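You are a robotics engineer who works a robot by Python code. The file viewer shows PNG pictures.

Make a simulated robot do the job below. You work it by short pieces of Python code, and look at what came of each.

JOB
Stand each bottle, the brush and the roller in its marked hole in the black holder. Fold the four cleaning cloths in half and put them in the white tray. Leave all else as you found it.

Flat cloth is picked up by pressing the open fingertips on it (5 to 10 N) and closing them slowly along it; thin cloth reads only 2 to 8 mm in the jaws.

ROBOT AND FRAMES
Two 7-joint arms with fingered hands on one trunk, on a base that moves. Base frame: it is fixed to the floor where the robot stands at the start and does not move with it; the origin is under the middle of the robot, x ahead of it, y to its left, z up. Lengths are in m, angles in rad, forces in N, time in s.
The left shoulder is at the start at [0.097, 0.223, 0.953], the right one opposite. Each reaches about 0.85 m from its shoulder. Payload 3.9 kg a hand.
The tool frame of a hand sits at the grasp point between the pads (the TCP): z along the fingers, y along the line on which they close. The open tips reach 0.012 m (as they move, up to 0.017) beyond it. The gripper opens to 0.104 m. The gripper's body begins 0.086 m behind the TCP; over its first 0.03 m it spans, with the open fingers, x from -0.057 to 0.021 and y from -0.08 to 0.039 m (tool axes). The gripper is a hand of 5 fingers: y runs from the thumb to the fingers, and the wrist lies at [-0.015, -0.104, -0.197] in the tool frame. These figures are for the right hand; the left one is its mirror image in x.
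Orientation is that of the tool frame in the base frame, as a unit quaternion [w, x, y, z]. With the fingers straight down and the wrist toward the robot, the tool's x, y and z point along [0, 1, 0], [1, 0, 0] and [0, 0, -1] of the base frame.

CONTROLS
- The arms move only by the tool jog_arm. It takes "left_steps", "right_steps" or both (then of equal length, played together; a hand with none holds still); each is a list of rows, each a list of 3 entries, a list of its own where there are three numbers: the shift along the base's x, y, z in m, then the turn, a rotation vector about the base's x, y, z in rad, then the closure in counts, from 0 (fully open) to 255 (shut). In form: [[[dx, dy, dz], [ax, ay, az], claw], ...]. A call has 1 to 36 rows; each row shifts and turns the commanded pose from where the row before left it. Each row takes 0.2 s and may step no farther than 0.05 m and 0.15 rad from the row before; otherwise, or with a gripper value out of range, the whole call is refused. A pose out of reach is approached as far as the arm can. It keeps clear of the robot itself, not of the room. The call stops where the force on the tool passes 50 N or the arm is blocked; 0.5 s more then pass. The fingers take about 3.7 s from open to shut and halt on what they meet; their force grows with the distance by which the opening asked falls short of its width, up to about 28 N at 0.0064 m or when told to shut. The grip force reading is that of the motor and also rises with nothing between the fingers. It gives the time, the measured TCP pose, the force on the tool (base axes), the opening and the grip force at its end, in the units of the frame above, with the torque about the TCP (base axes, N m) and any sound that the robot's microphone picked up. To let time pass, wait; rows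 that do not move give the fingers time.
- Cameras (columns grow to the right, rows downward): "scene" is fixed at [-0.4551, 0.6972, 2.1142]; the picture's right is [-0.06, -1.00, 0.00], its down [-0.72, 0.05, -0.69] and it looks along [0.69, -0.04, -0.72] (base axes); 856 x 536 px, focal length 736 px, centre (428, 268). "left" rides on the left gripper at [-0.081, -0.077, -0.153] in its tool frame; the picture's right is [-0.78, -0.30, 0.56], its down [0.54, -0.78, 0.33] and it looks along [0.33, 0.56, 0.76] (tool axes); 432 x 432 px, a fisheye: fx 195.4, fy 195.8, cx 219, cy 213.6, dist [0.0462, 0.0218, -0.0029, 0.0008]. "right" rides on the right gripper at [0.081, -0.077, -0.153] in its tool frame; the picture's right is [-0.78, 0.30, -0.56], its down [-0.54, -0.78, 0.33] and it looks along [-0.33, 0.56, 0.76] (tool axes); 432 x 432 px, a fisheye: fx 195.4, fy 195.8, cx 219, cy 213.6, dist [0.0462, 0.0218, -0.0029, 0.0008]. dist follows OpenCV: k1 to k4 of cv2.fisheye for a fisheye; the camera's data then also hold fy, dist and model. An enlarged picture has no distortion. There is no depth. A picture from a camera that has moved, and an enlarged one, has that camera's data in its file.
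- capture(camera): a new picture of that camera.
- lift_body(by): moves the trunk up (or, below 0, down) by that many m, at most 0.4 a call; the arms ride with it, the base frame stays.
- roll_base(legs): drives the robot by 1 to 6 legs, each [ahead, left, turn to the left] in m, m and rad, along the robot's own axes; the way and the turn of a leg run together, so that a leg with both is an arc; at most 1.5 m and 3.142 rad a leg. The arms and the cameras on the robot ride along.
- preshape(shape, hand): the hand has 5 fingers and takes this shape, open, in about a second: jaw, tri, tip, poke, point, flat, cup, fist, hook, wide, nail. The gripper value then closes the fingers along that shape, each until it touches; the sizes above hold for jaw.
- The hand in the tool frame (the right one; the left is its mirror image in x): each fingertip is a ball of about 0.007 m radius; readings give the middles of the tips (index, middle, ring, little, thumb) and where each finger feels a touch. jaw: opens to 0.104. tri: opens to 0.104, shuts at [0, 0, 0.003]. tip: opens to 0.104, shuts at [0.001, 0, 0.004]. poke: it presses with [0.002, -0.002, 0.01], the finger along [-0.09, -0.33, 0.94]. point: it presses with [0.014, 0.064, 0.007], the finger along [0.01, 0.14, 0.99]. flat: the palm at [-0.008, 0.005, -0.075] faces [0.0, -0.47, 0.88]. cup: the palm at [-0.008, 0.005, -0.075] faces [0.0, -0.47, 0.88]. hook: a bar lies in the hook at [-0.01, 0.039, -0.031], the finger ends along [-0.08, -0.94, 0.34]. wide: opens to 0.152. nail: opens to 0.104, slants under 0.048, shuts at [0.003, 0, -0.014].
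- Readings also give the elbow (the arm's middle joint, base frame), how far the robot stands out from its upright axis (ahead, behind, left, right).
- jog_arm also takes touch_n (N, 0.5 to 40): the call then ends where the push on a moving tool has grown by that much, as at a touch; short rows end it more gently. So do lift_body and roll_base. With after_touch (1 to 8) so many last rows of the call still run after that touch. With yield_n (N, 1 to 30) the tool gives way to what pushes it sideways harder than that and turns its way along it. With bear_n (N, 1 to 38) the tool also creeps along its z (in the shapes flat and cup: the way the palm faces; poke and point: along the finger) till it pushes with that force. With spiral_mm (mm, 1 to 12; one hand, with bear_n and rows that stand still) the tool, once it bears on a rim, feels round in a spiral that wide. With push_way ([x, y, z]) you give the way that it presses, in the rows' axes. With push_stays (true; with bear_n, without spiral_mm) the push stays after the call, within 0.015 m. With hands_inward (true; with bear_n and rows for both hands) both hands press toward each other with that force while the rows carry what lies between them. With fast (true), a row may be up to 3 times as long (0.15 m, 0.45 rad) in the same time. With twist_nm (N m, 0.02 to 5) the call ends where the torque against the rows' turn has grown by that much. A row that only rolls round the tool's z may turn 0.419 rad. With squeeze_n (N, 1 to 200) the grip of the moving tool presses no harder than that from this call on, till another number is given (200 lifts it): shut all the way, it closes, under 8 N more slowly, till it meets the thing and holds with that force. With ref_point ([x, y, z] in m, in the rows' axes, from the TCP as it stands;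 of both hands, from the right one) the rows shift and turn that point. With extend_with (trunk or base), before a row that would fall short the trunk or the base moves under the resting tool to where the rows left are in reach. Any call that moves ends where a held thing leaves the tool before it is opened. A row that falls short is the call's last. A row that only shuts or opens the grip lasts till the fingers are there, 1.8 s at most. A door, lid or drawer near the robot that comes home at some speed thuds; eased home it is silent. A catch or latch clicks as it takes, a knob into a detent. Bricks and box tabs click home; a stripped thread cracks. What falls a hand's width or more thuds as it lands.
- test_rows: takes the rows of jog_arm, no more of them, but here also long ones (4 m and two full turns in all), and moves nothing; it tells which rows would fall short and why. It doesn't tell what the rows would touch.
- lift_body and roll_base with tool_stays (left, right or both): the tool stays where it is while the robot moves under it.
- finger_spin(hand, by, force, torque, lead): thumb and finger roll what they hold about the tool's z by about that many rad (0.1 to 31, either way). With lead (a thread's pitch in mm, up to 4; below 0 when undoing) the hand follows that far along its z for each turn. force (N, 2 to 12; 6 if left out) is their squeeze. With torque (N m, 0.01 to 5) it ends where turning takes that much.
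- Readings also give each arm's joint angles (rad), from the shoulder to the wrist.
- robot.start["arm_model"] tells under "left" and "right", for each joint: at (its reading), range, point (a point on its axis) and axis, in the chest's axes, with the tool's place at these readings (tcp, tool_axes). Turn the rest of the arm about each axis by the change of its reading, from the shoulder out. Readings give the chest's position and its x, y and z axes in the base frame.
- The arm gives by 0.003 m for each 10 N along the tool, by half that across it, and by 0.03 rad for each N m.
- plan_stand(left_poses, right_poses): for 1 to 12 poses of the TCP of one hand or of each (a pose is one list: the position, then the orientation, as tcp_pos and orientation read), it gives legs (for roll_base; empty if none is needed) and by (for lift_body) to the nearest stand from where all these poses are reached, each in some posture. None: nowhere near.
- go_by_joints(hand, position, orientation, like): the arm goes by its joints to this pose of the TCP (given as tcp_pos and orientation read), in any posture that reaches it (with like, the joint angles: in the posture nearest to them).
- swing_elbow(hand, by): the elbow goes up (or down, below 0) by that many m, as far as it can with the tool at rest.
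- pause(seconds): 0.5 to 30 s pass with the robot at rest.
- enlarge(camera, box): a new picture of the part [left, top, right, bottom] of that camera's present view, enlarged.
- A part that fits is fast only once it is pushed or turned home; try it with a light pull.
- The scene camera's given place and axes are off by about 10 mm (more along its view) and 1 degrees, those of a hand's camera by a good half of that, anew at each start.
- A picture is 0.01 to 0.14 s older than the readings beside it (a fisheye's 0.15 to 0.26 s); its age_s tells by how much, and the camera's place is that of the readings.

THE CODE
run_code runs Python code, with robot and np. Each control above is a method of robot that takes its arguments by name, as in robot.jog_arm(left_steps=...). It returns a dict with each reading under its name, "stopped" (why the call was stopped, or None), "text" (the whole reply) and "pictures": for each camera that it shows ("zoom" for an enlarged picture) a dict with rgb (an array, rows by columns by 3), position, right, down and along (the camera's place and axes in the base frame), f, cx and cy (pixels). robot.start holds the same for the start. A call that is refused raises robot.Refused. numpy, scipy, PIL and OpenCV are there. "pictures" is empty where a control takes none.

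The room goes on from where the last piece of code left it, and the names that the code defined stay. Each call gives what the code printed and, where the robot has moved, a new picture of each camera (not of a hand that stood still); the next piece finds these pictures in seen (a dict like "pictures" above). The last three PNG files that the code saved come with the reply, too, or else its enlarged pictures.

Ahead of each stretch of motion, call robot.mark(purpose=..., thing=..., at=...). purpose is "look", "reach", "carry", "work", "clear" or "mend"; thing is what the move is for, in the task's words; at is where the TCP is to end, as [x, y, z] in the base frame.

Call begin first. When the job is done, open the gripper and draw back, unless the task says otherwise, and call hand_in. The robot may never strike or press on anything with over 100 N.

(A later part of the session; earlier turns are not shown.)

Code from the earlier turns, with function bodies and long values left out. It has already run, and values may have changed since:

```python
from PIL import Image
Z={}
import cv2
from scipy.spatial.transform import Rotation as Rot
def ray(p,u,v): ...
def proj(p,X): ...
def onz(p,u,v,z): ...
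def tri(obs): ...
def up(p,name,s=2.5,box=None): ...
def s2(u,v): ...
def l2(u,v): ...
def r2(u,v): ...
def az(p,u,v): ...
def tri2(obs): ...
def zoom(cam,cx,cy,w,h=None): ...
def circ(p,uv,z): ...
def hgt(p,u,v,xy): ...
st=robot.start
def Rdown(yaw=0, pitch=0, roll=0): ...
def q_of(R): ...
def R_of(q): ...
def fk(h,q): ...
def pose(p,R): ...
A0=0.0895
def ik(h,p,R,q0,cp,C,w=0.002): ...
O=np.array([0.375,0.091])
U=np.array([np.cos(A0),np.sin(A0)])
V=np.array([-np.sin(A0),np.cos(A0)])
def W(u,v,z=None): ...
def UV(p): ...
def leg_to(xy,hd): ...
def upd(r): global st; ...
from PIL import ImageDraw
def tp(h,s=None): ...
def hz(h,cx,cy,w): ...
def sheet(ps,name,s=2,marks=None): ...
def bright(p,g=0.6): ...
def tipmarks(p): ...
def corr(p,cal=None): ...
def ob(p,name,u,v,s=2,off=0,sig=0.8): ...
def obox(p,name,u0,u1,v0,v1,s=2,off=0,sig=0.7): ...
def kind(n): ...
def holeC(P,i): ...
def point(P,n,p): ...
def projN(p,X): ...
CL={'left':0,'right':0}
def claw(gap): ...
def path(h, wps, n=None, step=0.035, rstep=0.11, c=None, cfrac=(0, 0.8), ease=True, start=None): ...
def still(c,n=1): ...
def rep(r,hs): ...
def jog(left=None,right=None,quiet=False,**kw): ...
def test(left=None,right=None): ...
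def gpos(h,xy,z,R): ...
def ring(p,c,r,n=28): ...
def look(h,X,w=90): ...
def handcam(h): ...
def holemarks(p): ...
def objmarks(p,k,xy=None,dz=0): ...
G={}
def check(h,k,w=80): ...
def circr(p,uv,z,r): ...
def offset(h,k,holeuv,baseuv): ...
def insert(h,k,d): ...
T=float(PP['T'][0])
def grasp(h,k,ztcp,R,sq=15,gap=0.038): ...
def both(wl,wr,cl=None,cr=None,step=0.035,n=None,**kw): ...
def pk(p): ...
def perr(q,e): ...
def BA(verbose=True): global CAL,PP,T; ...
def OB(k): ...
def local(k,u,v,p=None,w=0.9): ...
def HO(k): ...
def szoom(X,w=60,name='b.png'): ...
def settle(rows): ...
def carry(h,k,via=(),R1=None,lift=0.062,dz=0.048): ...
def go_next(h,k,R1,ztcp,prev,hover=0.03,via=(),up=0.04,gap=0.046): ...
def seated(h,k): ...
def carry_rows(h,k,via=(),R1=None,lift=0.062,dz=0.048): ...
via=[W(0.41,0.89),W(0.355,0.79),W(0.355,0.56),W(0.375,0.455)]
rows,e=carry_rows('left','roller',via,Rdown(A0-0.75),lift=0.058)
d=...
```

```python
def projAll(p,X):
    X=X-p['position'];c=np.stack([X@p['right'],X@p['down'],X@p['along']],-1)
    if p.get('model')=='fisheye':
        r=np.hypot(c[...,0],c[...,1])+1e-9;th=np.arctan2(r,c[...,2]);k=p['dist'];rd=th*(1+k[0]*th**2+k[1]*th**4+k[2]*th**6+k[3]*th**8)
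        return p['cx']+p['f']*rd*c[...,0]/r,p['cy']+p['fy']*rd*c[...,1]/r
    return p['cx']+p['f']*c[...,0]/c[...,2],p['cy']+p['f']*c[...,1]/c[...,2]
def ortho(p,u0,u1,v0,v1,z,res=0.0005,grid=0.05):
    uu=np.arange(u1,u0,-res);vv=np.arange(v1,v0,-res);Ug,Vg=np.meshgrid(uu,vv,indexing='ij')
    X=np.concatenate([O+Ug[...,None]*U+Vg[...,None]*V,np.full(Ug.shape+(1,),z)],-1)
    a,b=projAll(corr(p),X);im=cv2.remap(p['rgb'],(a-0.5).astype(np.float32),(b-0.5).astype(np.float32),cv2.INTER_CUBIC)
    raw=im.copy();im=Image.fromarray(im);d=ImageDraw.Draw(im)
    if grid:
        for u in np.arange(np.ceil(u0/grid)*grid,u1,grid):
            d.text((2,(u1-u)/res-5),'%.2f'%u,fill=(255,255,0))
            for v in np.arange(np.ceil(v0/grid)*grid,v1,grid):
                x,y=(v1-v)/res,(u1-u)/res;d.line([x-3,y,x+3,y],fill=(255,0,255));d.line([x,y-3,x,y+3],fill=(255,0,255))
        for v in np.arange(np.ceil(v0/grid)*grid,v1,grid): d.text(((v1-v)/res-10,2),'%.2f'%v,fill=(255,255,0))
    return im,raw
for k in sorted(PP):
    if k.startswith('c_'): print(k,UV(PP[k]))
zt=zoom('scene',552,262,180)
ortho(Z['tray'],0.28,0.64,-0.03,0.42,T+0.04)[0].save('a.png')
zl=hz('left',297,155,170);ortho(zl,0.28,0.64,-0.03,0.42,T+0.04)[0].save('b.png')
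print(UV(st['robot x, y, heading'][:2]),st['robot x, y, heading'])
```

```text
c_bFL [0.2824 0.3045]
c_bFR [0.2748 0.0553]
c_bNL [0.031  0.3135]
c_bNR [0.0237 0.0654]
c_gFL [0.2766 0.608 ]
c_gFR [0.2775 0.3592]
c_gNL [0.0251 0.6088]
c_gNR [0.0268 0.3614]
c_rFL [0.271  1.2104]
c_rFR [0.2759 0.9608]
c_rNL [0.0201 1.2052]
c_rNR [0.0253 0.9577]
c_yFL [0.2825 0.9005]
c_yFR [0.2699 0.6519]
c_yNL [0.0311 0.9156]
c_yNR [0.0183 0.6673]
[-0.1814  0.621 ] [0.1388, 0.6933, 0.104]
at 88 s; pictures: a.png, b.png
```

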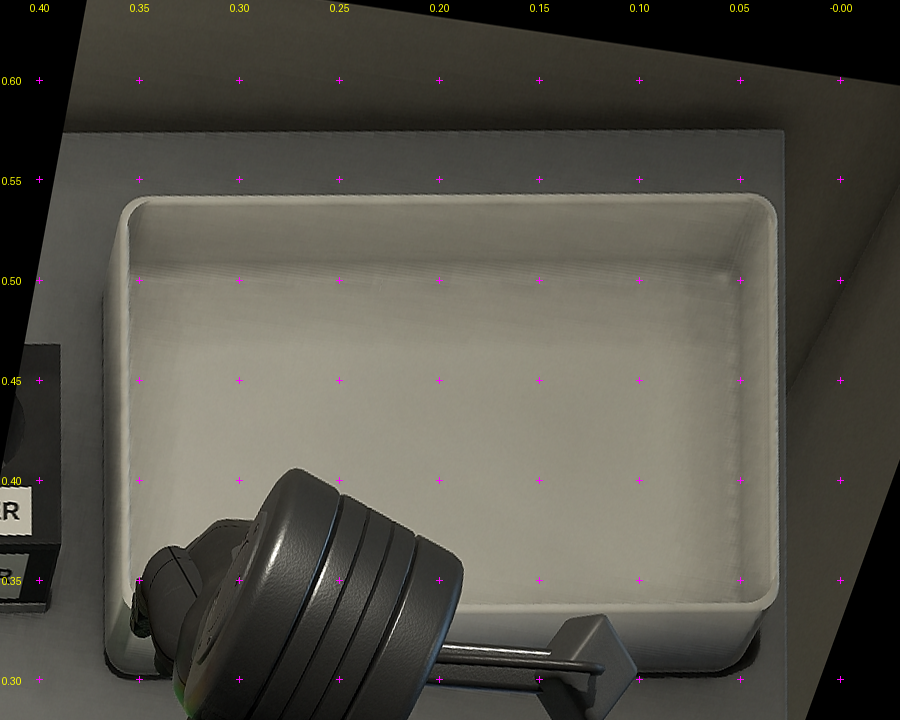

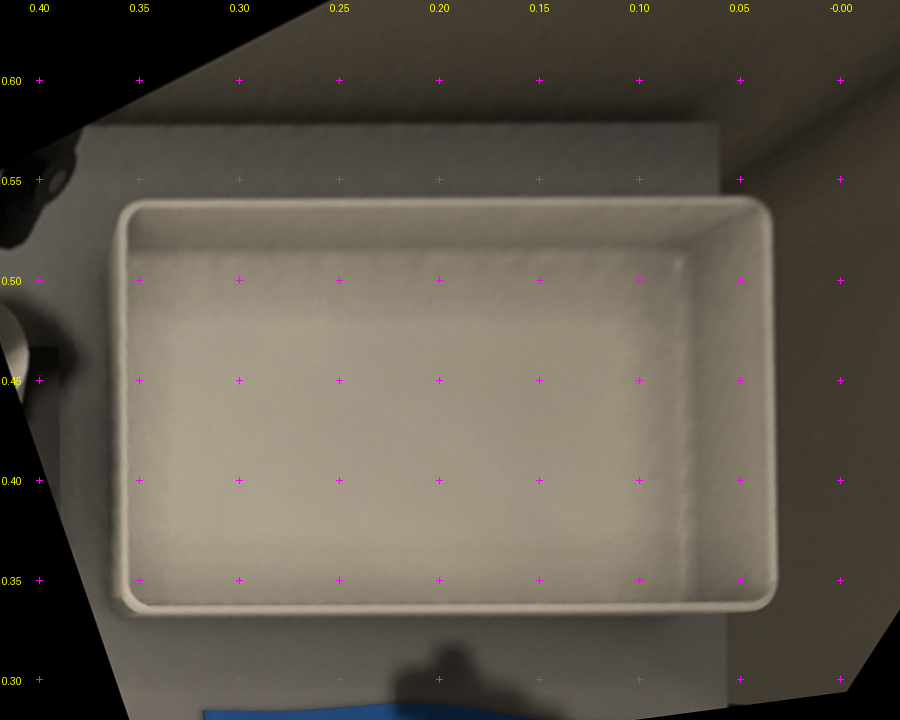

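```python
CLO={}
for k,n in dict(b='blue',g='green',y='yellow',r='red').items():
    q={c:UV(PP['c_'+k+c]) for c in ['FL','FR','NL','NR']}
    ce=sum(q.values())/4;dv=(q['FL']-q['FR']+q['NL']-q['NR']);du=(q['FL']-q['NL']+q['FR']-q['NR'])
    CLO[n]=(ce,0.5*(np.arctan2(-dv[0],dv[1])+np.arctan2(du[1],du[0])))
print(CLO)
def RW(x,y,z):
    a,b,h=st['robot x, y, heading'];return np.array([a+x*np.cos(h)-y*np.sin(h),b+x*np.sin(h)+y*np.cos(h),z])
def long_rows(h,wps,c=0):
    p,R=tp(h);rows=[]
    for p1,R1 in wps:
        rows.append([[float(x) for x in p1-p],[float(x) for x in Rot.from_matrix(R1@R.T).as_rotvec()],c]);p,R=p1,R1
    return rows
def tst(seq):
    hd=st['robot x, y, heading'][2]
    wl=[(RW(x,y+s/2,z),Rdown(hd-yaw,pi)) for x,y,z,s,yaw,pi in seq];wr=[(RW(x,y-s/2,z),Rdown(hd+yaw,pi)) for x,y,z,s,yaw,pi in seq]
    t=robot.test_rows(left_steps=long_rows('left',wl,255),right_steps=long_rows('right',wr,CL['right']))['text']
    return ' / '.join(l[:170] for l in t.split('\n') if 'fingertips at' not in l)
for s in [0.22,0.21,0.2,0.19,0.18]:
    print(s,tst([(0.45,0,1.0,0.3,0,0),(0.42,0,0.81,s,0,0)]))
for x in [0.33,0.36,0.39,0.42]:
  for y in [0,0.15,-0.15]:
    print(x,y,tst([(0.45,0,1.0,0.3,0,0),(x,y,0.86,0.22,0,0),(x,y,0.81,0.22,0,0),(x+0.03,y,0.96,0.22,0,0)]))
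```

```text
{'blue': (array([0.153 , 0.1847]), np.float64(-0.03383852525850299)), 'green': (array([0.1515, 0.4844]), np.float64(-0.0004766737361419724)), 'yellow': (array([0.1505, 0.7838]), np.float64(-0.055703009360483766)), 'red': (array([0.1481, 1.0835]), np.float64(0.018502353310001697))}
0.22 every row is in reach
0.21 every row is in reach
0.2 every row is in reach
0.19 every row is in reach
0.18 every row is in reach
0.33 0 left hand would fall short: row 2, 3, 4 (row 2: joint 4 at its end (1 is at the shoulder); short by 0.06 m and 0.0 rad; another posture of the arm reaches the last pose;  / right hand would fall short: row 2, 3, 4 (row 2: joint 4 at its end (1 is at the shoulder); short by 0.055 m and 0.0 rad; another posture of the arm reaches the last pose
0.33 0.15 left hand would fall short: row 2, 3, 4 (row 2: joint 4 at its end (1 is at the shoulder); short by 0.085 m and 0.0 rad; another posture of the arm reaches the last pose; / right hand would fall short: row 2, 3, 4 (row 2: the arm would meet the robot's body; short by 0.123 m and 0.0 rad; the last pose is in reach with the trunk moved by 0.05
0.33 -0.15 left hand would fall short: row 4 (row 4: the arm would meet the robot's body; short by 0.061 m and 0.0 rad; the last pose is in reach with the trunk moved by 0.05 m; wit / right hand would fall short: row 2, 3, 4 (row 2: joint 4 at its end (1 is at the shoulder); short by 0.083 m and 0.0 rad; another posture of the arm reaches the last pose
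0.36 0 left hand would fall short: row 2, 3, 4 (row 2: joint 4 at its end (1 is at the shoulder); short by 0.034 m and 0.0 rad; another posture of the arm reaches the last pose; / right hand would fall short: row 2, 3, 4 (row 2: joint 4 at its end (1 is at the shoulder); short by 0.03 m and 0.0 rad; another posture of the arm reaches the last pose;
0.36 0.15 left hand would fall short: row 2, 3, 4 (row 2: joint 4 at its end (1 is at the shoulder); short by 0.062 m and 0.0 rad; another posture of the arm reaches the last pose; / right hand would fall short: row 4 (row 4: the arm would meet the robot's body; short by 0.029 m and 0.0 rad; the last pose is in reach with the trunk moved by 0.05 m; wi
0.36 -0.15 left hand would fall short: row 4 (row 4: the arm would meet the robot's body; short by 0.055 m and 0.0 rad; the last pose is in reach with the trunk moved by 0.05 m; wit / right hand would fall short: row 2, 3, 4 (row 2: joint 4 at its end (1 is at the shoulder); short by 0.059 m and 0.0 rad; another posture of the arm reaches the last pose
0.39 0 left hand would fall short: row 2, 3 (row 2: joint 4 at its end (1 is at the shoulder); short by 0.004 m and 0.0 rad; another posture of the arm reaches the last pose; wi / right hand would fall short: row 3 (row 3: joint 4 at its end (1 is at the shoulder); short by 0.047 m and 0.0 rad; another posture of the arm reaches the last pose; with
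0.39 0.15 left hand would fall short: row 2, 3, 4 (row 2: joint 4 at its end (1 is at the shoulder); short by 0.029 m and 0.0 rad; another posture of the arm reaches the last pose;
0.39 -0.15 left hand would fall short: row 4 (row 4: the arm would meet the robot's body; short by 0.019 m and 0.0 rad; the last pose is in reach with the trunk moved by 0.05 m; wit / right hand would fall short: row 2, 3, 4 (row 2: joint 4 at its end (1 is at the shoulder); short by 0.029 m and 0.0 rad; another posture of the arm reaches the last pose
0.42 0 every row is in reach
0.42 0.15 left hand would fall short: row 3 (row 3: joint 4 at its end (1 is at the shoulder); short by 0.021 m and 0.0 rad; another posture of the arm reaches the last pose; with 
0.42 -0.15 right hand would fall short: row 3 (row 3: joint 4 at its end (1 is at the shoulder); short by 0.021 m and 0.0 rad; another posture of the arm reaches the last pose; with
at 88 s; pictures: scene
```

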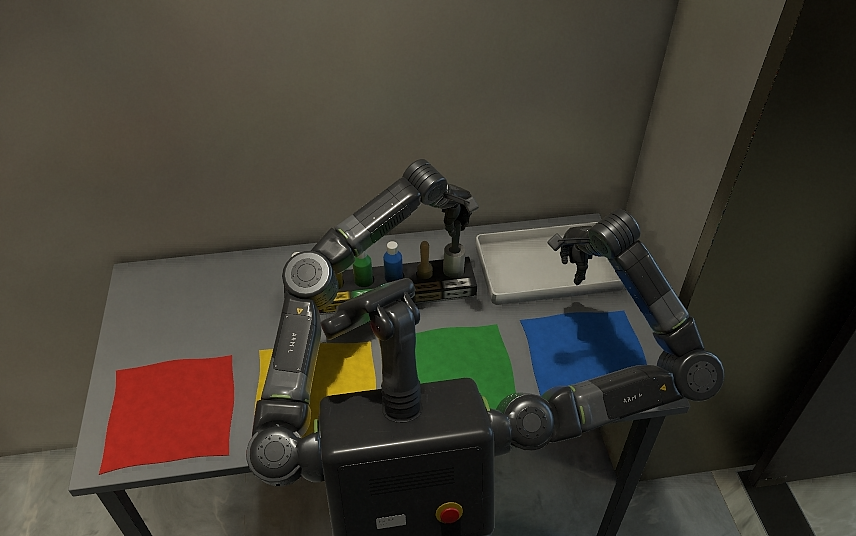

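```python
for x in [0.44,0.46]:
  for y in [0.16,-0.15]:
    print(x,y,tst([(0.47,0,1.0,0.3,0,0),(x,y,0.86,0.2,0,0),(x,y,0.81,0.2,0,0),(x+0.02,y,0.96,0.2,0,0)]))
for x in [0.76,0.79,0.82]:
  for pi in [0.2,0.45]:
    print(x,pi,tst([(0.47,0,1.0,0.3,0,0),(0.5,-0.13,0.97,0.2,0,0),(x-0.03,-0.13,0.96,0.2,0,pi),(x,-0.13,0.92,0.2,0,pi),(x-0.1,-0.13,0.82,0.2,0,0.2)]))
for s in [0.18,0.17,0.16,0.15]:
    print(s,tst([(0.47,0,1.0,0.3,0,0),(0.45,0,0.81,s,0,0)]))
```

```text
0.44 0.16 every row is in reach
0.44 -0.15 every row is in reach
0.46 0.16 every row is in reach
0.46 -0.15 every row is in reach
0.76 0.2 every row is in reach
0.76 0.45 every row is in reach
0.79 0.2 every row is in reach
0.79 0.45 every row is in reach
0.82 0.2 left hand would fall short: row 4 (row 4: the arm would meet the robot's body; short by 0.014 m and 0.0 rad; another posture of the arm reaches the last pose; with extend
0.82 0.45 every row is in reach
0.18 every row is in reach
0.17 every row is in reach
0.16 every row is in reach
0.15 every row is in reach
at 88 s; pictures: scene
```

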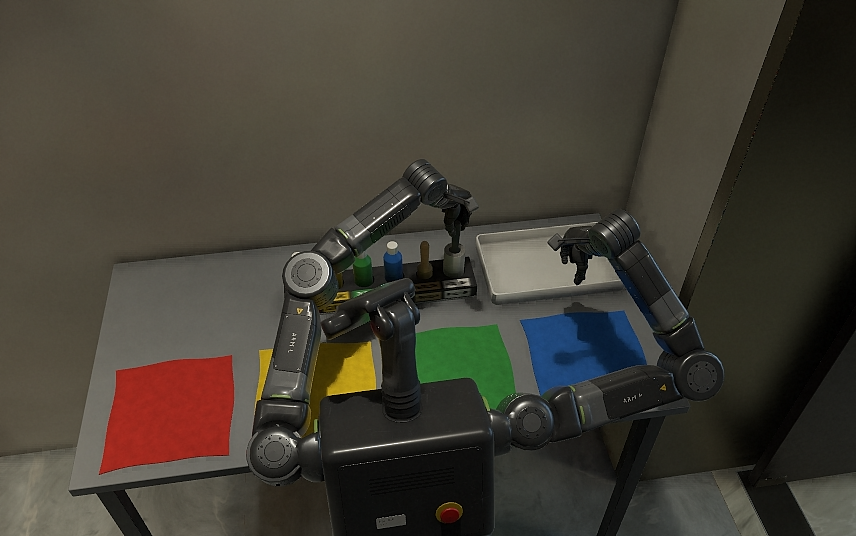

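```python
SEP=0.2;ROLL=0.08
def pair(c,ang,z,pitch=0,sep=None):
    # c: (u,v) of the middle between the hands; ang: turn against the table
    s=(sep or SEP)/2;a=A0+ang;side=np.array([-np.sin(a),np.cos(a),0]);m=W(c[0],c[1],z)
    return (m+s*side,Rdown(a,pitch,-ROLL)),(m-s*side,Rdown(a,pitch,ROLL))
l,r_=pair((0.26,0.70),0,0.9)
print('wrist L',UV(l[0]+l[1]@[0.015,-0.104,-0.197]),'cam',UV(l[0]+l[1]@[-0.081,-0.077,-0.153]),'wrist R',UV(r_[0]+r_[1]@[-0.015,-0.104,-0.197]),UV(r_[0]+r_[1]@[0.081,-0.077,-0.153]))
p,R=tp('left');pr,Rr_=tp('right')
l,r_=pair((0.26,0.705),-0.04,0.885,sep=0.22)
wl=[(p+[0,0,0.028],R),(p+np.r_[-0.02*U+0.02*V,0.048],R),(W(0.31,0.66,0.99),Rdown(A0-0.3,0,-ROLL/2)),l]
wr=[(W(0.25,0.36,0.96),Rdown(A0,0,ROLL/2)),r_]
a,b=both(wl,wr,step=0.04)
# separation along the way
pl=p+np.cumsum([x[0] for x in a],0);pq=pr+np.cumsum([x[0] for x in b],0)
print(np.c_[[UV(x) for x in pl],[UV(x) for x in pq]])
print(test(a,b))
```

```text
wrist L [0.156  0.8307 1.0952] cam [0.183  0.7315 1.059 ] wrist R [0.156  0.5693 1.0952] [0.183  0.6685 1.059 ]
[[0.4311 0.4335 0.9931 0.2422 0.2351 0.9949]
 [0.4139 0.4502 1.0191 0.2443 0.2651 0.9869]
 [0.3913 0.4819 1.0186 0.2463 0.295  0.9786]
 [0.3721 0.5156 1.0156 0.248  0.325  0.9702]
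 [0.3549 0.5503 1.0112 0.2497 0.3548 0.9615]
 [0.3393 0.5855 1.0056 0.2512 0.3846 0.9527]
 [0.3248 0.621  0.9988 0.2525 0.4144 0.9436]
 [0.3112 0.6566 0.9908 0.2536 0.4442 0.9345]
 [0.2988 0.6914 0.9787 0.2544 0.4739 0.9251]
 [0.288  0.7241 0.9605 0.255  0.5035 0.9156]
 [0.2788 0.7547 0.9384 0.2554 0.5331 0.9059]
 [0.2711 0.7839 0.9138 0.2556 0.5627 0.8961]
 [0.2664 0.8051 0.8943 0.2556 0.5848 0.8885]
 [0.2644 0.8149 0.885  0.2556 0.5951 0.885 ]]
True
at 88 s; pictures: scene
```

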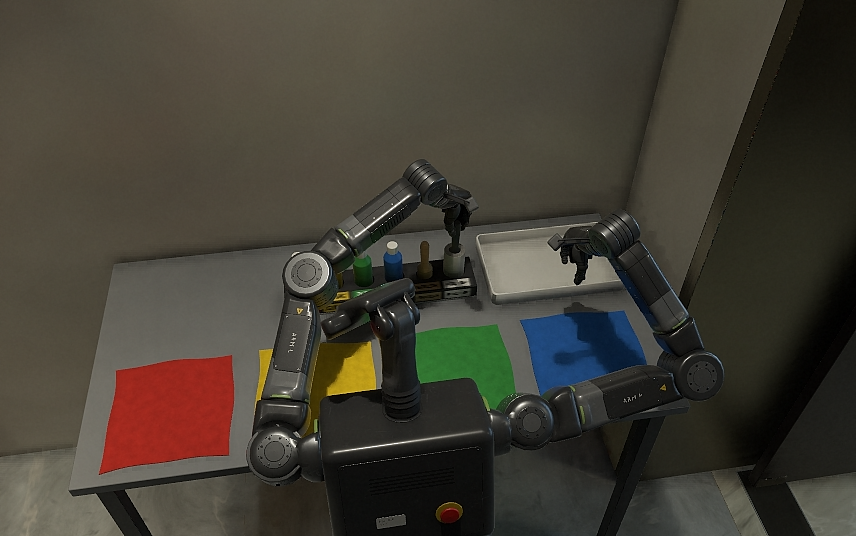

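```python
wl=[(p+[0,0,0.043],R),(p+np.r_[-0.03*U+0.03*V,0.053],R),(W(0.31,0.66,0.99),Rdown(A0-0.3,0,-ROLL/2)),l]
robot.mark(purpose='clear',thing='roller',at=list(p+[0,0,0.05]))
jog(left=still(claw(0.05)),quiet=True)
a,b=both(wl,wr,step=0.038)
ce,an=CLO['yellow']
robot.mark(purpose='reach',thing='yellow cloth',at=list(pair(ce,an,T+0.012)[0][0]))
if test(a,b):
    jog(a,b)
    upd(robot.preshape(shape='jaw',hand='left'));upd(robot.preshape(shape='jaw',hand='right'));CL['left']=CL['right']=0
    r=upd(robot.roll_base(legs=[leg_to(W(-0.295,0.70),A0)]));rep(r,['left','right']);print(r['robot x, y, heading'],UV(r['robot x, y, heading'][:2]))
```

```text
t 93.7 stopped: None
left tcp [0.5654 0.927  0.8842] uv [0.2644 0.8156] zaxis [ 0.0101 -0.0789 -0.9968] F [0.4, 0.0, -0.4] M [0.01, 0.03, 0.0] gap 0.0504 grip 0.1 elbow [0.325, 1.222, 1.039]
right tcp [0.5762 0.7088 0.8855] uv [0.2556 0.5973] zaxis [-0.0048  0.0762 -0.9971] F [-0.4, 0.0, 0.2] M [0.0, -0.03, -0.01] gap 0.0464 grip 0.1 elbow [0.541, 0.3769, 1.09]
  | left joints allow a turn about the tool's z of: [4.014, -2.269]
  | right joints allow a turn about the tool's z of: [4.887, -1.222]
t 97.5 stopped: None
left tcp [0.4488 0.9895 0.8843] uv [0.1538 0.8883] zaxis [ 0.0098 -0.079  -0.9968] F [0.2, 0.0, -0.2] M [0.01, 0.01, -0.01] gap 0.0989 grip 0.0 elbow [0.212, 1.287, 1.04]
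right tcp [0.4571 0.7714 0.8853] uv [0.1426 0.6703] zaxis [-0.003   0.0777 -0.997 ] F [-0.3, 0.1, 0.1] M [-0.01, -0.02, -0.03] gap 0.102 grip 0.0 elbow [0.419, 0.44, 1.09]
[0.0198, 0.7622, 0.093] [-0.2938  0.7003]
at 97 s; pictures: scene, right, left
```

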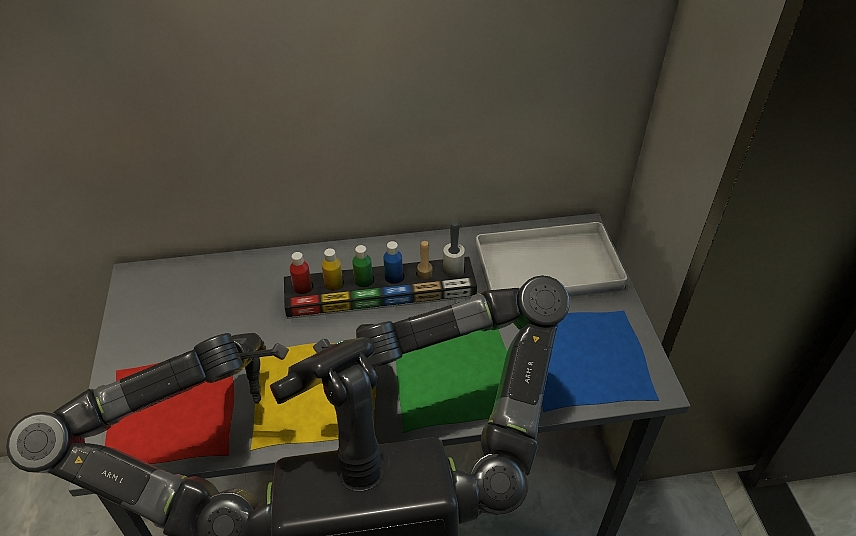

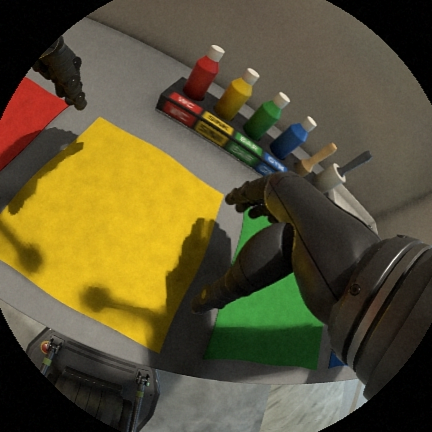

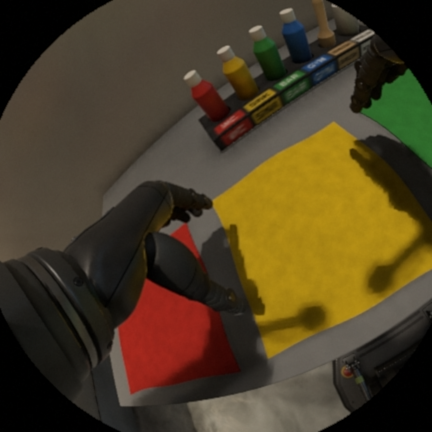

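```python
def cap(h):
    p=dict(robot.capture(camera=h)['pictures'][h])
    if h!='scene': p['hand']=h;p['tp']=tp(h)
    return p
def hcat(ims,name):
    out=Image.new('RGB',(sum(i.width for i in ims),max(i.height for i in ims)));x=0
    for im in ims: out.paste(im,(x,0));x+=im.width
    out.save(name)
def cloth_view(k):
    ce,an=CLO[k];ims=[]
    for h in ['left','right']:
        im=ortho(cap(h),ce[0]-0.17,ce[0]+0.17,ce[1]-0.17,ce[1]+0.17,T+0.002)[0];d=ImageDraw.Draw(im)
        for sx in (-1,1):
            for sy in (-1,1):
                q=0.125*np.array([sx*np.cos(an)-sy*np.sin(an),sx*np.sin(an)+sy*np.cos(an)]);x,y=(0.17-q[1])/0.0005,(0.17-q[0])/0.0005;d.ellipse([x-4,y-4,x+4,y+4],outline=(0,255,255))
        ims.append(im)
    hcat(ims,'a.png')
cloth_view('yellow')
```

```text
at 97 s; pictures: a.png
```

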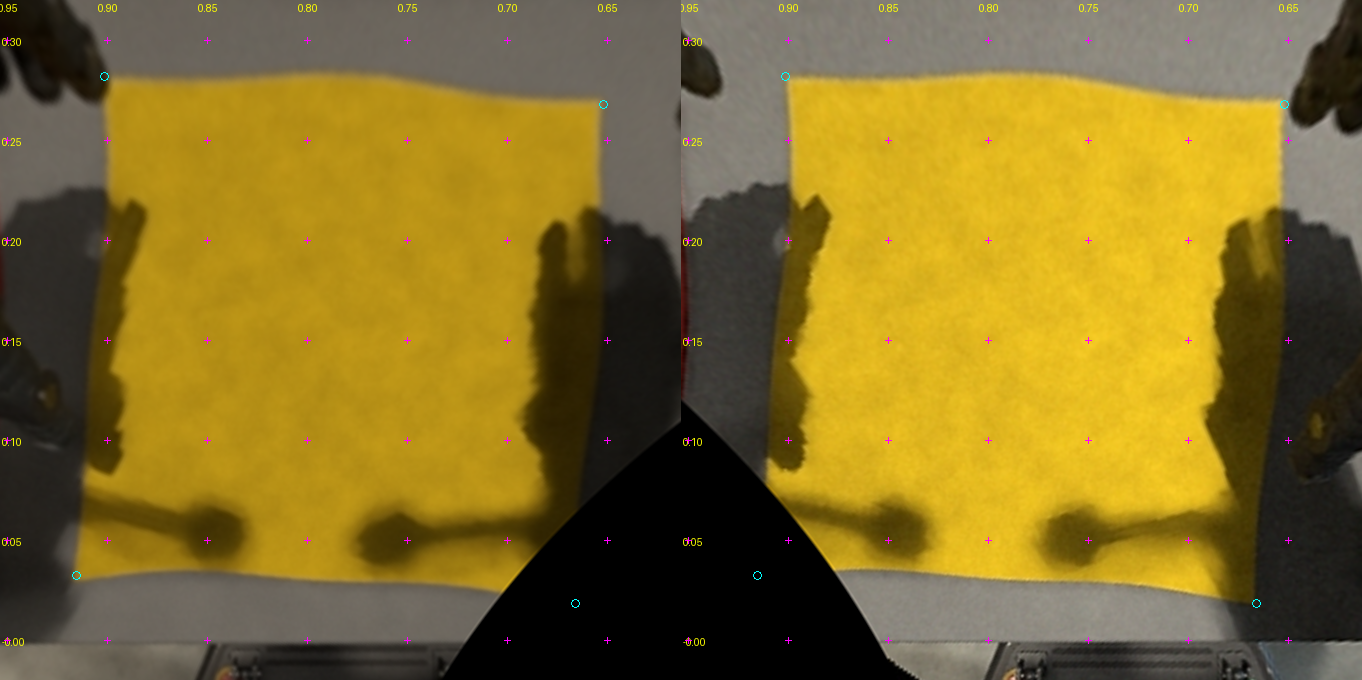

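```python
def down_on(k,gap=0.05,z=0.019):
    ce,an=CLO[k];l,r_=pair(ce+[0.0015,-0.0015],an,T+z)
    robot.mark(purpose='reach',thing=k+' cloth',at=list(l[0]-[0,0,0.005]))
    a,b=both([(l[0]+[0,0,0.025],l[1]),l],[(r_[0]+[0,0,0.025],r_[1]),r_],cl=claw(gap),cr=claw(gap),n=9,cfrac=(0,0.85))
    if test(a,b): return jog(a,b,squeeze_n=200)
r=down_on('yellow');print(r['left_fingertips'],r['right_fingertips'])
robot.mark(purpose='work',thing='yellow cloth',at=list(tp('left')[0]-[0,0,0.005]))
r=jog(still(CL['left'],5),still(CL['right'],5),bear_n=7);print(r['left_fingertips'],r['right_fingertips'])
```

```text
t 99.7 stopped: None
left tcp [0.4531 0.9834 0.8177] uv [0.1576 0.8818] zaxis [ 0.0027 -0.0805 -0.9968] F [0.5, 0.3, 0.2] M [-0.04, 0.08, -0.02] gap 0.0466 grip 0.0 elbow [0.225, 1.288, 1.014]
right tcp [0.4591 0.7838 0.8183] uv [0.1457 0.6825] zaxis [-0.0055  0.0748 -0.9972] F [-0.4, 0.0, 0.3] M [0.01, -0.03, -0.02] gap 0.0445 grip 0.1 elbow [0.439, 0.461, 1.056]
  | left joints allow a turn about the tool's z of: [4.189, -2.269]
  | right joints allow a turn about the tool's z of: [5.061, -1.222]
[[-0.0067, 0.0295, 0.0033], [0.0111, 0.0314, 0.0038], [0.0284, 0.0334, 0.0008], [0.0428, 0.0352, -0.0115], [-0.0006, -0.0287, 0.0034]] [[0.0054, 0.0303, 0.0039], [-0.011, 0.0306, 0.0041], [-0.0273, 0.033, -0.0001], [-0.0426, 0.0352, -0.0112], [0.0006, -0.027, 0.003]]
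t 101.3 stopped: None
left tcp [0.4537 0.9827 0.8127] uv [0.1581 0.8811] zaxis [ 0.0125 -0.079  -0.9968] F [1.1, 0.2, 9.6] M [0.07, -0.1, -0.07] gap 0.05 grip 0.1 elbow [0.226, 1.288, 1.011]
right tcp [0.4598 0.7835 0.813 ] uv [0.1464 0.6821] zaxis [ 0.003   0.075  -0.9972] F [-0.2, -1.7, 7.3] M [-0.07, -0.19, -0.03] gap 0.0507 grip 0.1 elbow [0.441, 0.463, 1.053]
  | left joints allow a turn about the tool's z of: [4.189, -2.269]
  | right joints allow a turn about the tool's z of: [5.061, -1.222]
[[-0.0056, 0.0325, 0.0035], [0.0111, 0.0314, 0.0038], [0.0284, 0.0334, 0.0008], [0.0428, 0.0352, -0.0115], [0.0001, -0.0327, 0.0029]] [[0.0058, 0.0322, 0.0053], [-0.0107, 0.0315, 0.0029], [-0.0273, 0.033, -0.0001], [-0.0426, 0.0352, -0.0112], [0.0004, -0.0344, 0.0025]]
at 101 s; pictures: scene, right, left
```

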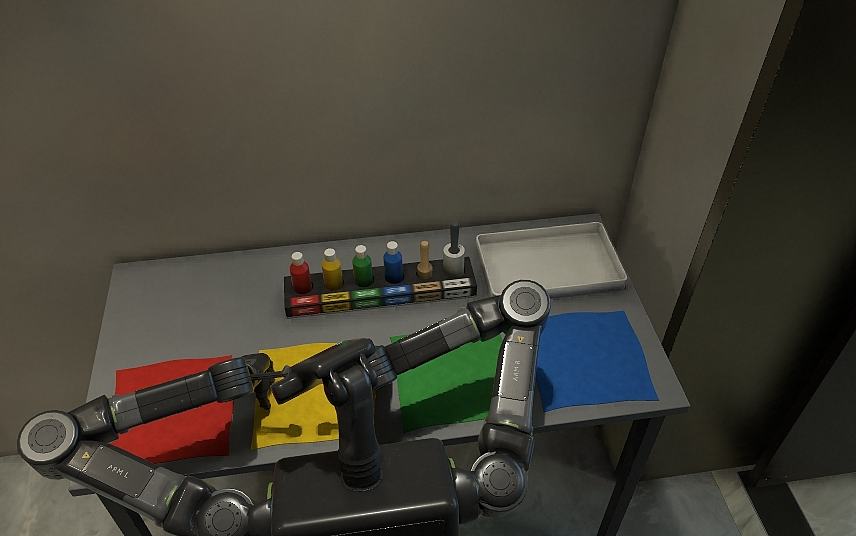

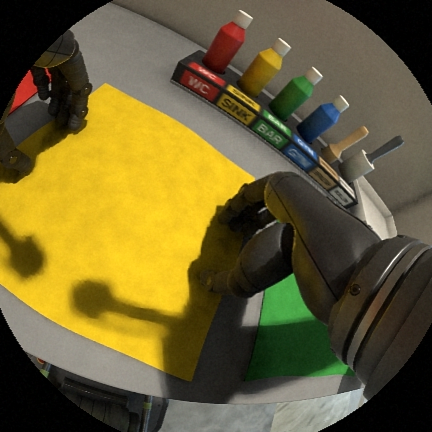

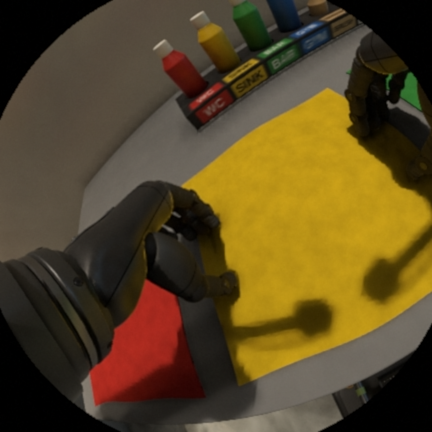

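```python
print(r['text'])
a=look('left',tp('left')[0],110);b=look('right',tp('right')[0],110);sheet([bright(a),bright(b)],'a.png')
```

```text
t: 101.3
left_tcp_pos: [0.4537, 0.9827, 0.8127]
left_orientation: [0.032, 0.696, 0.717, -0.024]
left_contact_force: [1.1, 0.2, 9.6]
left_mean force: [0.64, 0.7, 4.76]
left_moment: [0.07, -0.1, -0.07]
left_finger_gap: 0.05
left_grasp_force: 0.1
left_shape: jaw
left_fingertips: [[-0.0056, 0.0325, 0.0035], [0.0111, 0.0314, 0.0038], [0.0284, 0.0334, 0.0008], [0.0428, 0.0352, -0.0115], [0.0001, -0.0327, 0.0029]]
left_joint angles: [2.265, 1.105, -1.749, 2.447, 1.18, -1.304, 1.382]
left_elbow: [0.226, 1.288, 1.011]
right_tcp_pos: [0.4598, 0.7835, 0.813]
right_orientation: [-0.025, 0.695, 0.718, 0.028]
right_contact_force: [-0.2, -1.7, 7.3]
right_mean force: [-0.04, -1.01, 4.8]
right_moment: [-0.07, -0.19, -0.03]
right_finger_gap: 0.0507
right_grasp_force: 0.1
right_shape: jaw
right_fingertips: [[0.0058, 0.0322, 0.0053], [-0.0107, 0.0315, 0.0029], [-0.0273, 0.033, -0.0001], [-0.0426, 0.0352, -0.0112], [0.0004, -0.0344, 0.0025]]
right_joint angles: [2.218, 0.407, -1.66, 2.279, -1.943, 1.578, -1.168]
right_elbow: [0.441, 0.463, 1.053]
left joints allow a turn about the tool's z of: [4.189, -2.269]
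right joints allow a turn about the tool's z of: [5.061, -1.222]
trunk travel left (down, up): [-0.093, 0.298]
robot x, y, heading: [0.0198, 0.7622, 0.093]
stands out: [0.52, 0.45, 0.57, 0.4]
chest position: [0.0825, 0.7661, 0.9648]
chest axes: [[0.9469, 0.087, -0.3095], [-0.0917, 0.9958, -0.0004], [0.3081, 0.0288, 0.9509]]
at 101 s; pictures: a.png
```

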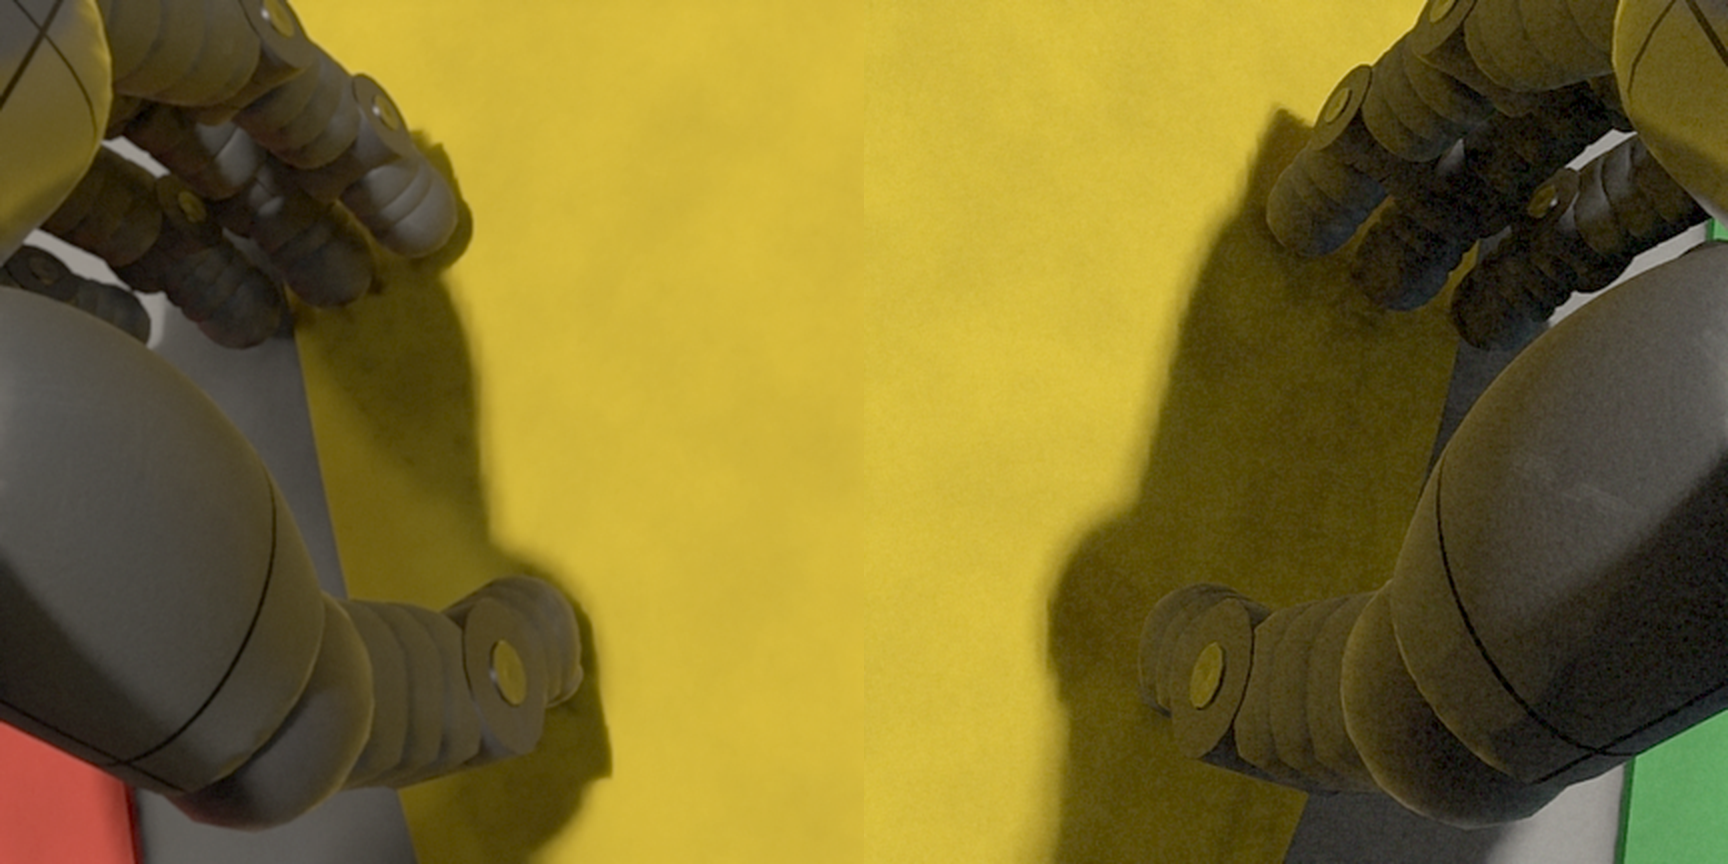

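```python
def close_rows(c0,tilt=0.0):
    cs=list(np.linspace(c0,225,8)[1:].round().astype(int))+[255,255]
    rows=[[[0,0,0],[0,0,0],int(c)] for c in cs]
    if tilt: rows[0][1]=[float(x) for x in -tilt*np.r_[V,0]]
    return rows
rows=close_rows(CL['left'],0.015)
r=jog(rows,rows,bear_n=7);print(r['left_fingertips'],r['right_fingertips'])
a=look('left',tp('left')[0],130);b=look('right',tp('right')[0],130);sheet([bright(a),bright(b)],'b.png');cloth_view('yellow')
```

```text
t 103.0 stopped: stopped in row 4 (right hand): the held thing left the tool; the commanded pose is now the measured one
left tcp [0.4539 0.9828 0.8135] uv [0.1583 0.8812] zaxis [ 0.0252 -0.0802 -0.9965] F [0.1, -1.1, 4.9] M [0.04, 0.08, 0.03] gap 0.0286 grip 0.0 elbow [0.225, 1.289, 1.01]
right tcp [0.4599 0.7848 0.8129] uv [0.1466 0.6834] zaxis [ 0.0196  0.0809 -0.9965] F [-0.8, 0.2, 4.5] M [-0.03, -0.03, -0.04] gap 0.031 grip 0.0 elbow [0.441, 0.464, 1.053]
  | left joints allow a turn about the tool's z of: [4.189, -2.269]
  | right joints allow a turn about the tool's z of: [5.061, -1.222]
  | stopped in row 4 (right hand): the held thing left the tool; the commanded pose is now the measured one
[[-0.0062, 0.0218, 0.0037], [0.0113, 0.0198, 0.0042], [0.0278, 0.0222, 0.0018], [0.043, 0.0238, -0.0123], [-0.0006, -0.0249, 0.004]] [[0.0061, 0.025, 0.0033], [-0.0114, 0.0211, 0.0028], [-0.0288, 0.0241, 0.0], [-0.0427, 0.0245, -0.011], [-0.0002, -0.0207, 0.0015]]
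at 103 s; pictures: scene, right, left, b.png, a.png
```

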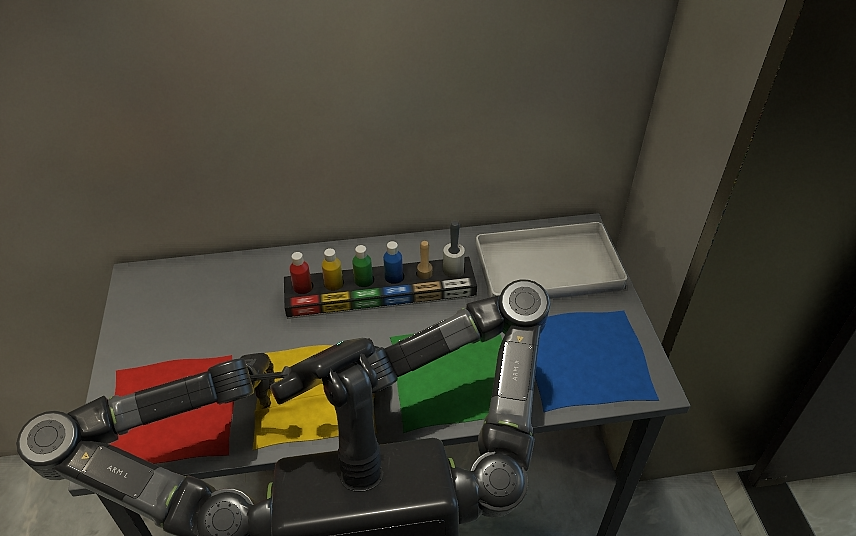

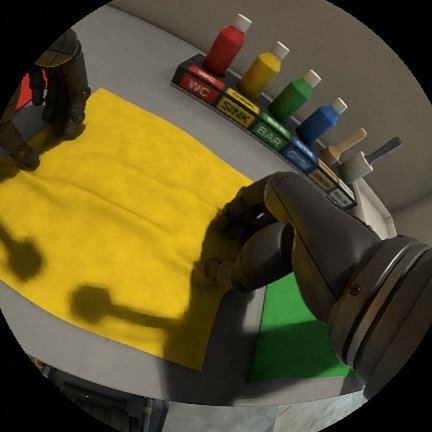

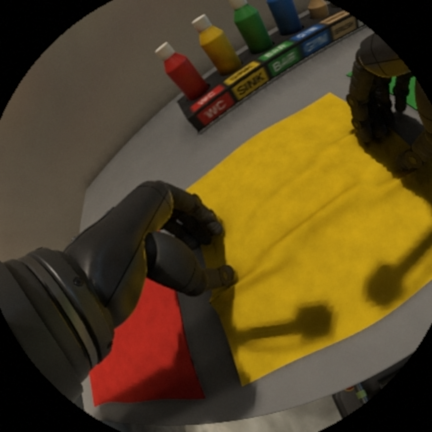

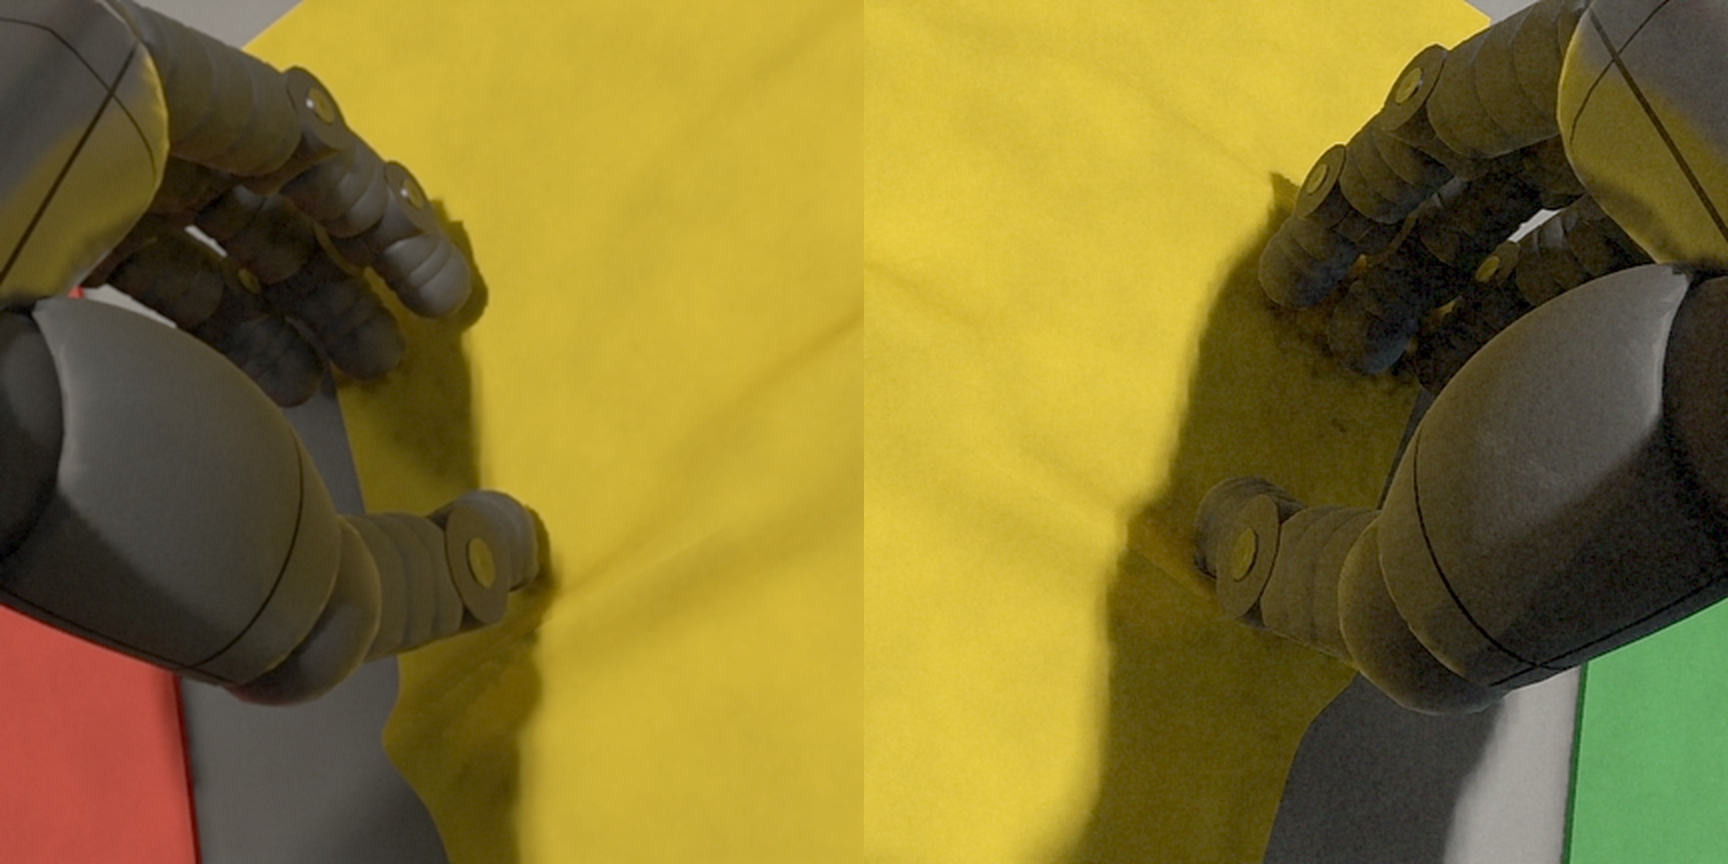

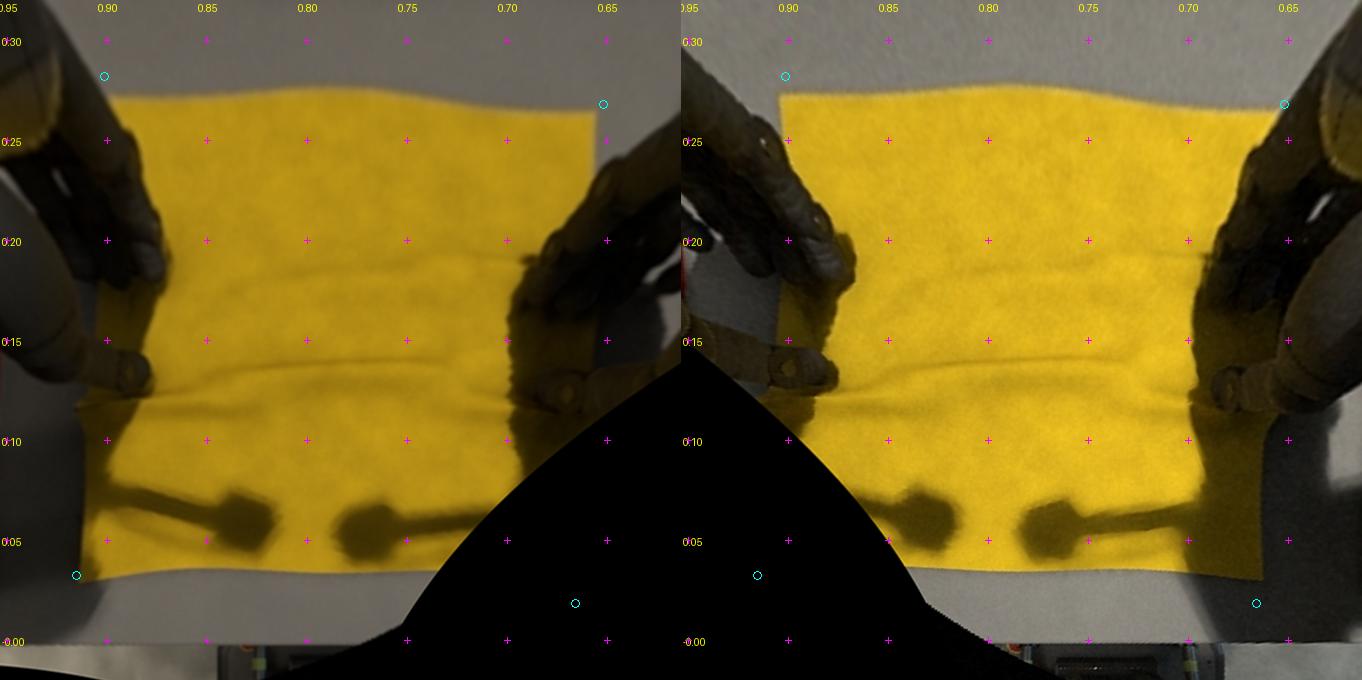

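```python
c=claw(0.03)
rows=still(c,3)+[[[0,0,0],[0,0,0],int(x)] for x in (197,212,226,255,255)]
r=jog(rows,rows,bear_n=9);print(r['left_fingertips'],r['right_fingertips'])
a=look('left',tp('left')[0],130);b=look('right',tp('right')[0],130);sheet([bright(a),bright(b)],'b.png');cloth_view('yellow')
```

```text
t 105.4 stopped: stopped in row 5 (right hand): the held thing left the tool; the commanded pose is now the measured one
left tcp [0.4545 0.9821 0.8131] uv [0.1588 0.8804] zaxis [ 0.0324 -0.0814 -0.9962] F [0.2, 0.8, 5.8] M [0.06, 0.06, 0.02] gap 0.018 grip 0.0 elbow [0.226, 1.289, 1.009]
right tcp [0.4607 0.7855 0.8125] uv [0.1474 0.6841] zaxis [ 0.0239  0.0797 -0.9965] F [-0.3, 0.6, 4.3] M [-0.04, -0.02, -0.03] gap 0.0183 grip 0.0 elbow [0.441, 0.464, 1.052]
  | left joints allow a turn about the tool's z of: [4.189, -2.094]
  | right joints allow a turn about the tool's z of: [5.061, -1.222]
  | stopped in row 5 (right hand): the held thing left the tool; the commanded pose is now the measured one
[[-0.0059, 0.0165, 0.0029], [0.0112, 0.014, 0.0039], [0.028, 0.0159, 0.0001], [0.0429, 0.0182, -0.0114], [0.0001, -0.0192, 0.0025]] [[0.0062, 0.0164, 0.0037], [-0.0115, 0.0137, 0.003], [-0.0278, 0.017, 0.0002], [-0.0431, 0.0173, -0.0118], [-0.0001, -0.0157, 0.0021]]
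at 105 s; pictures: scene, right, left, b.png, a.png
```

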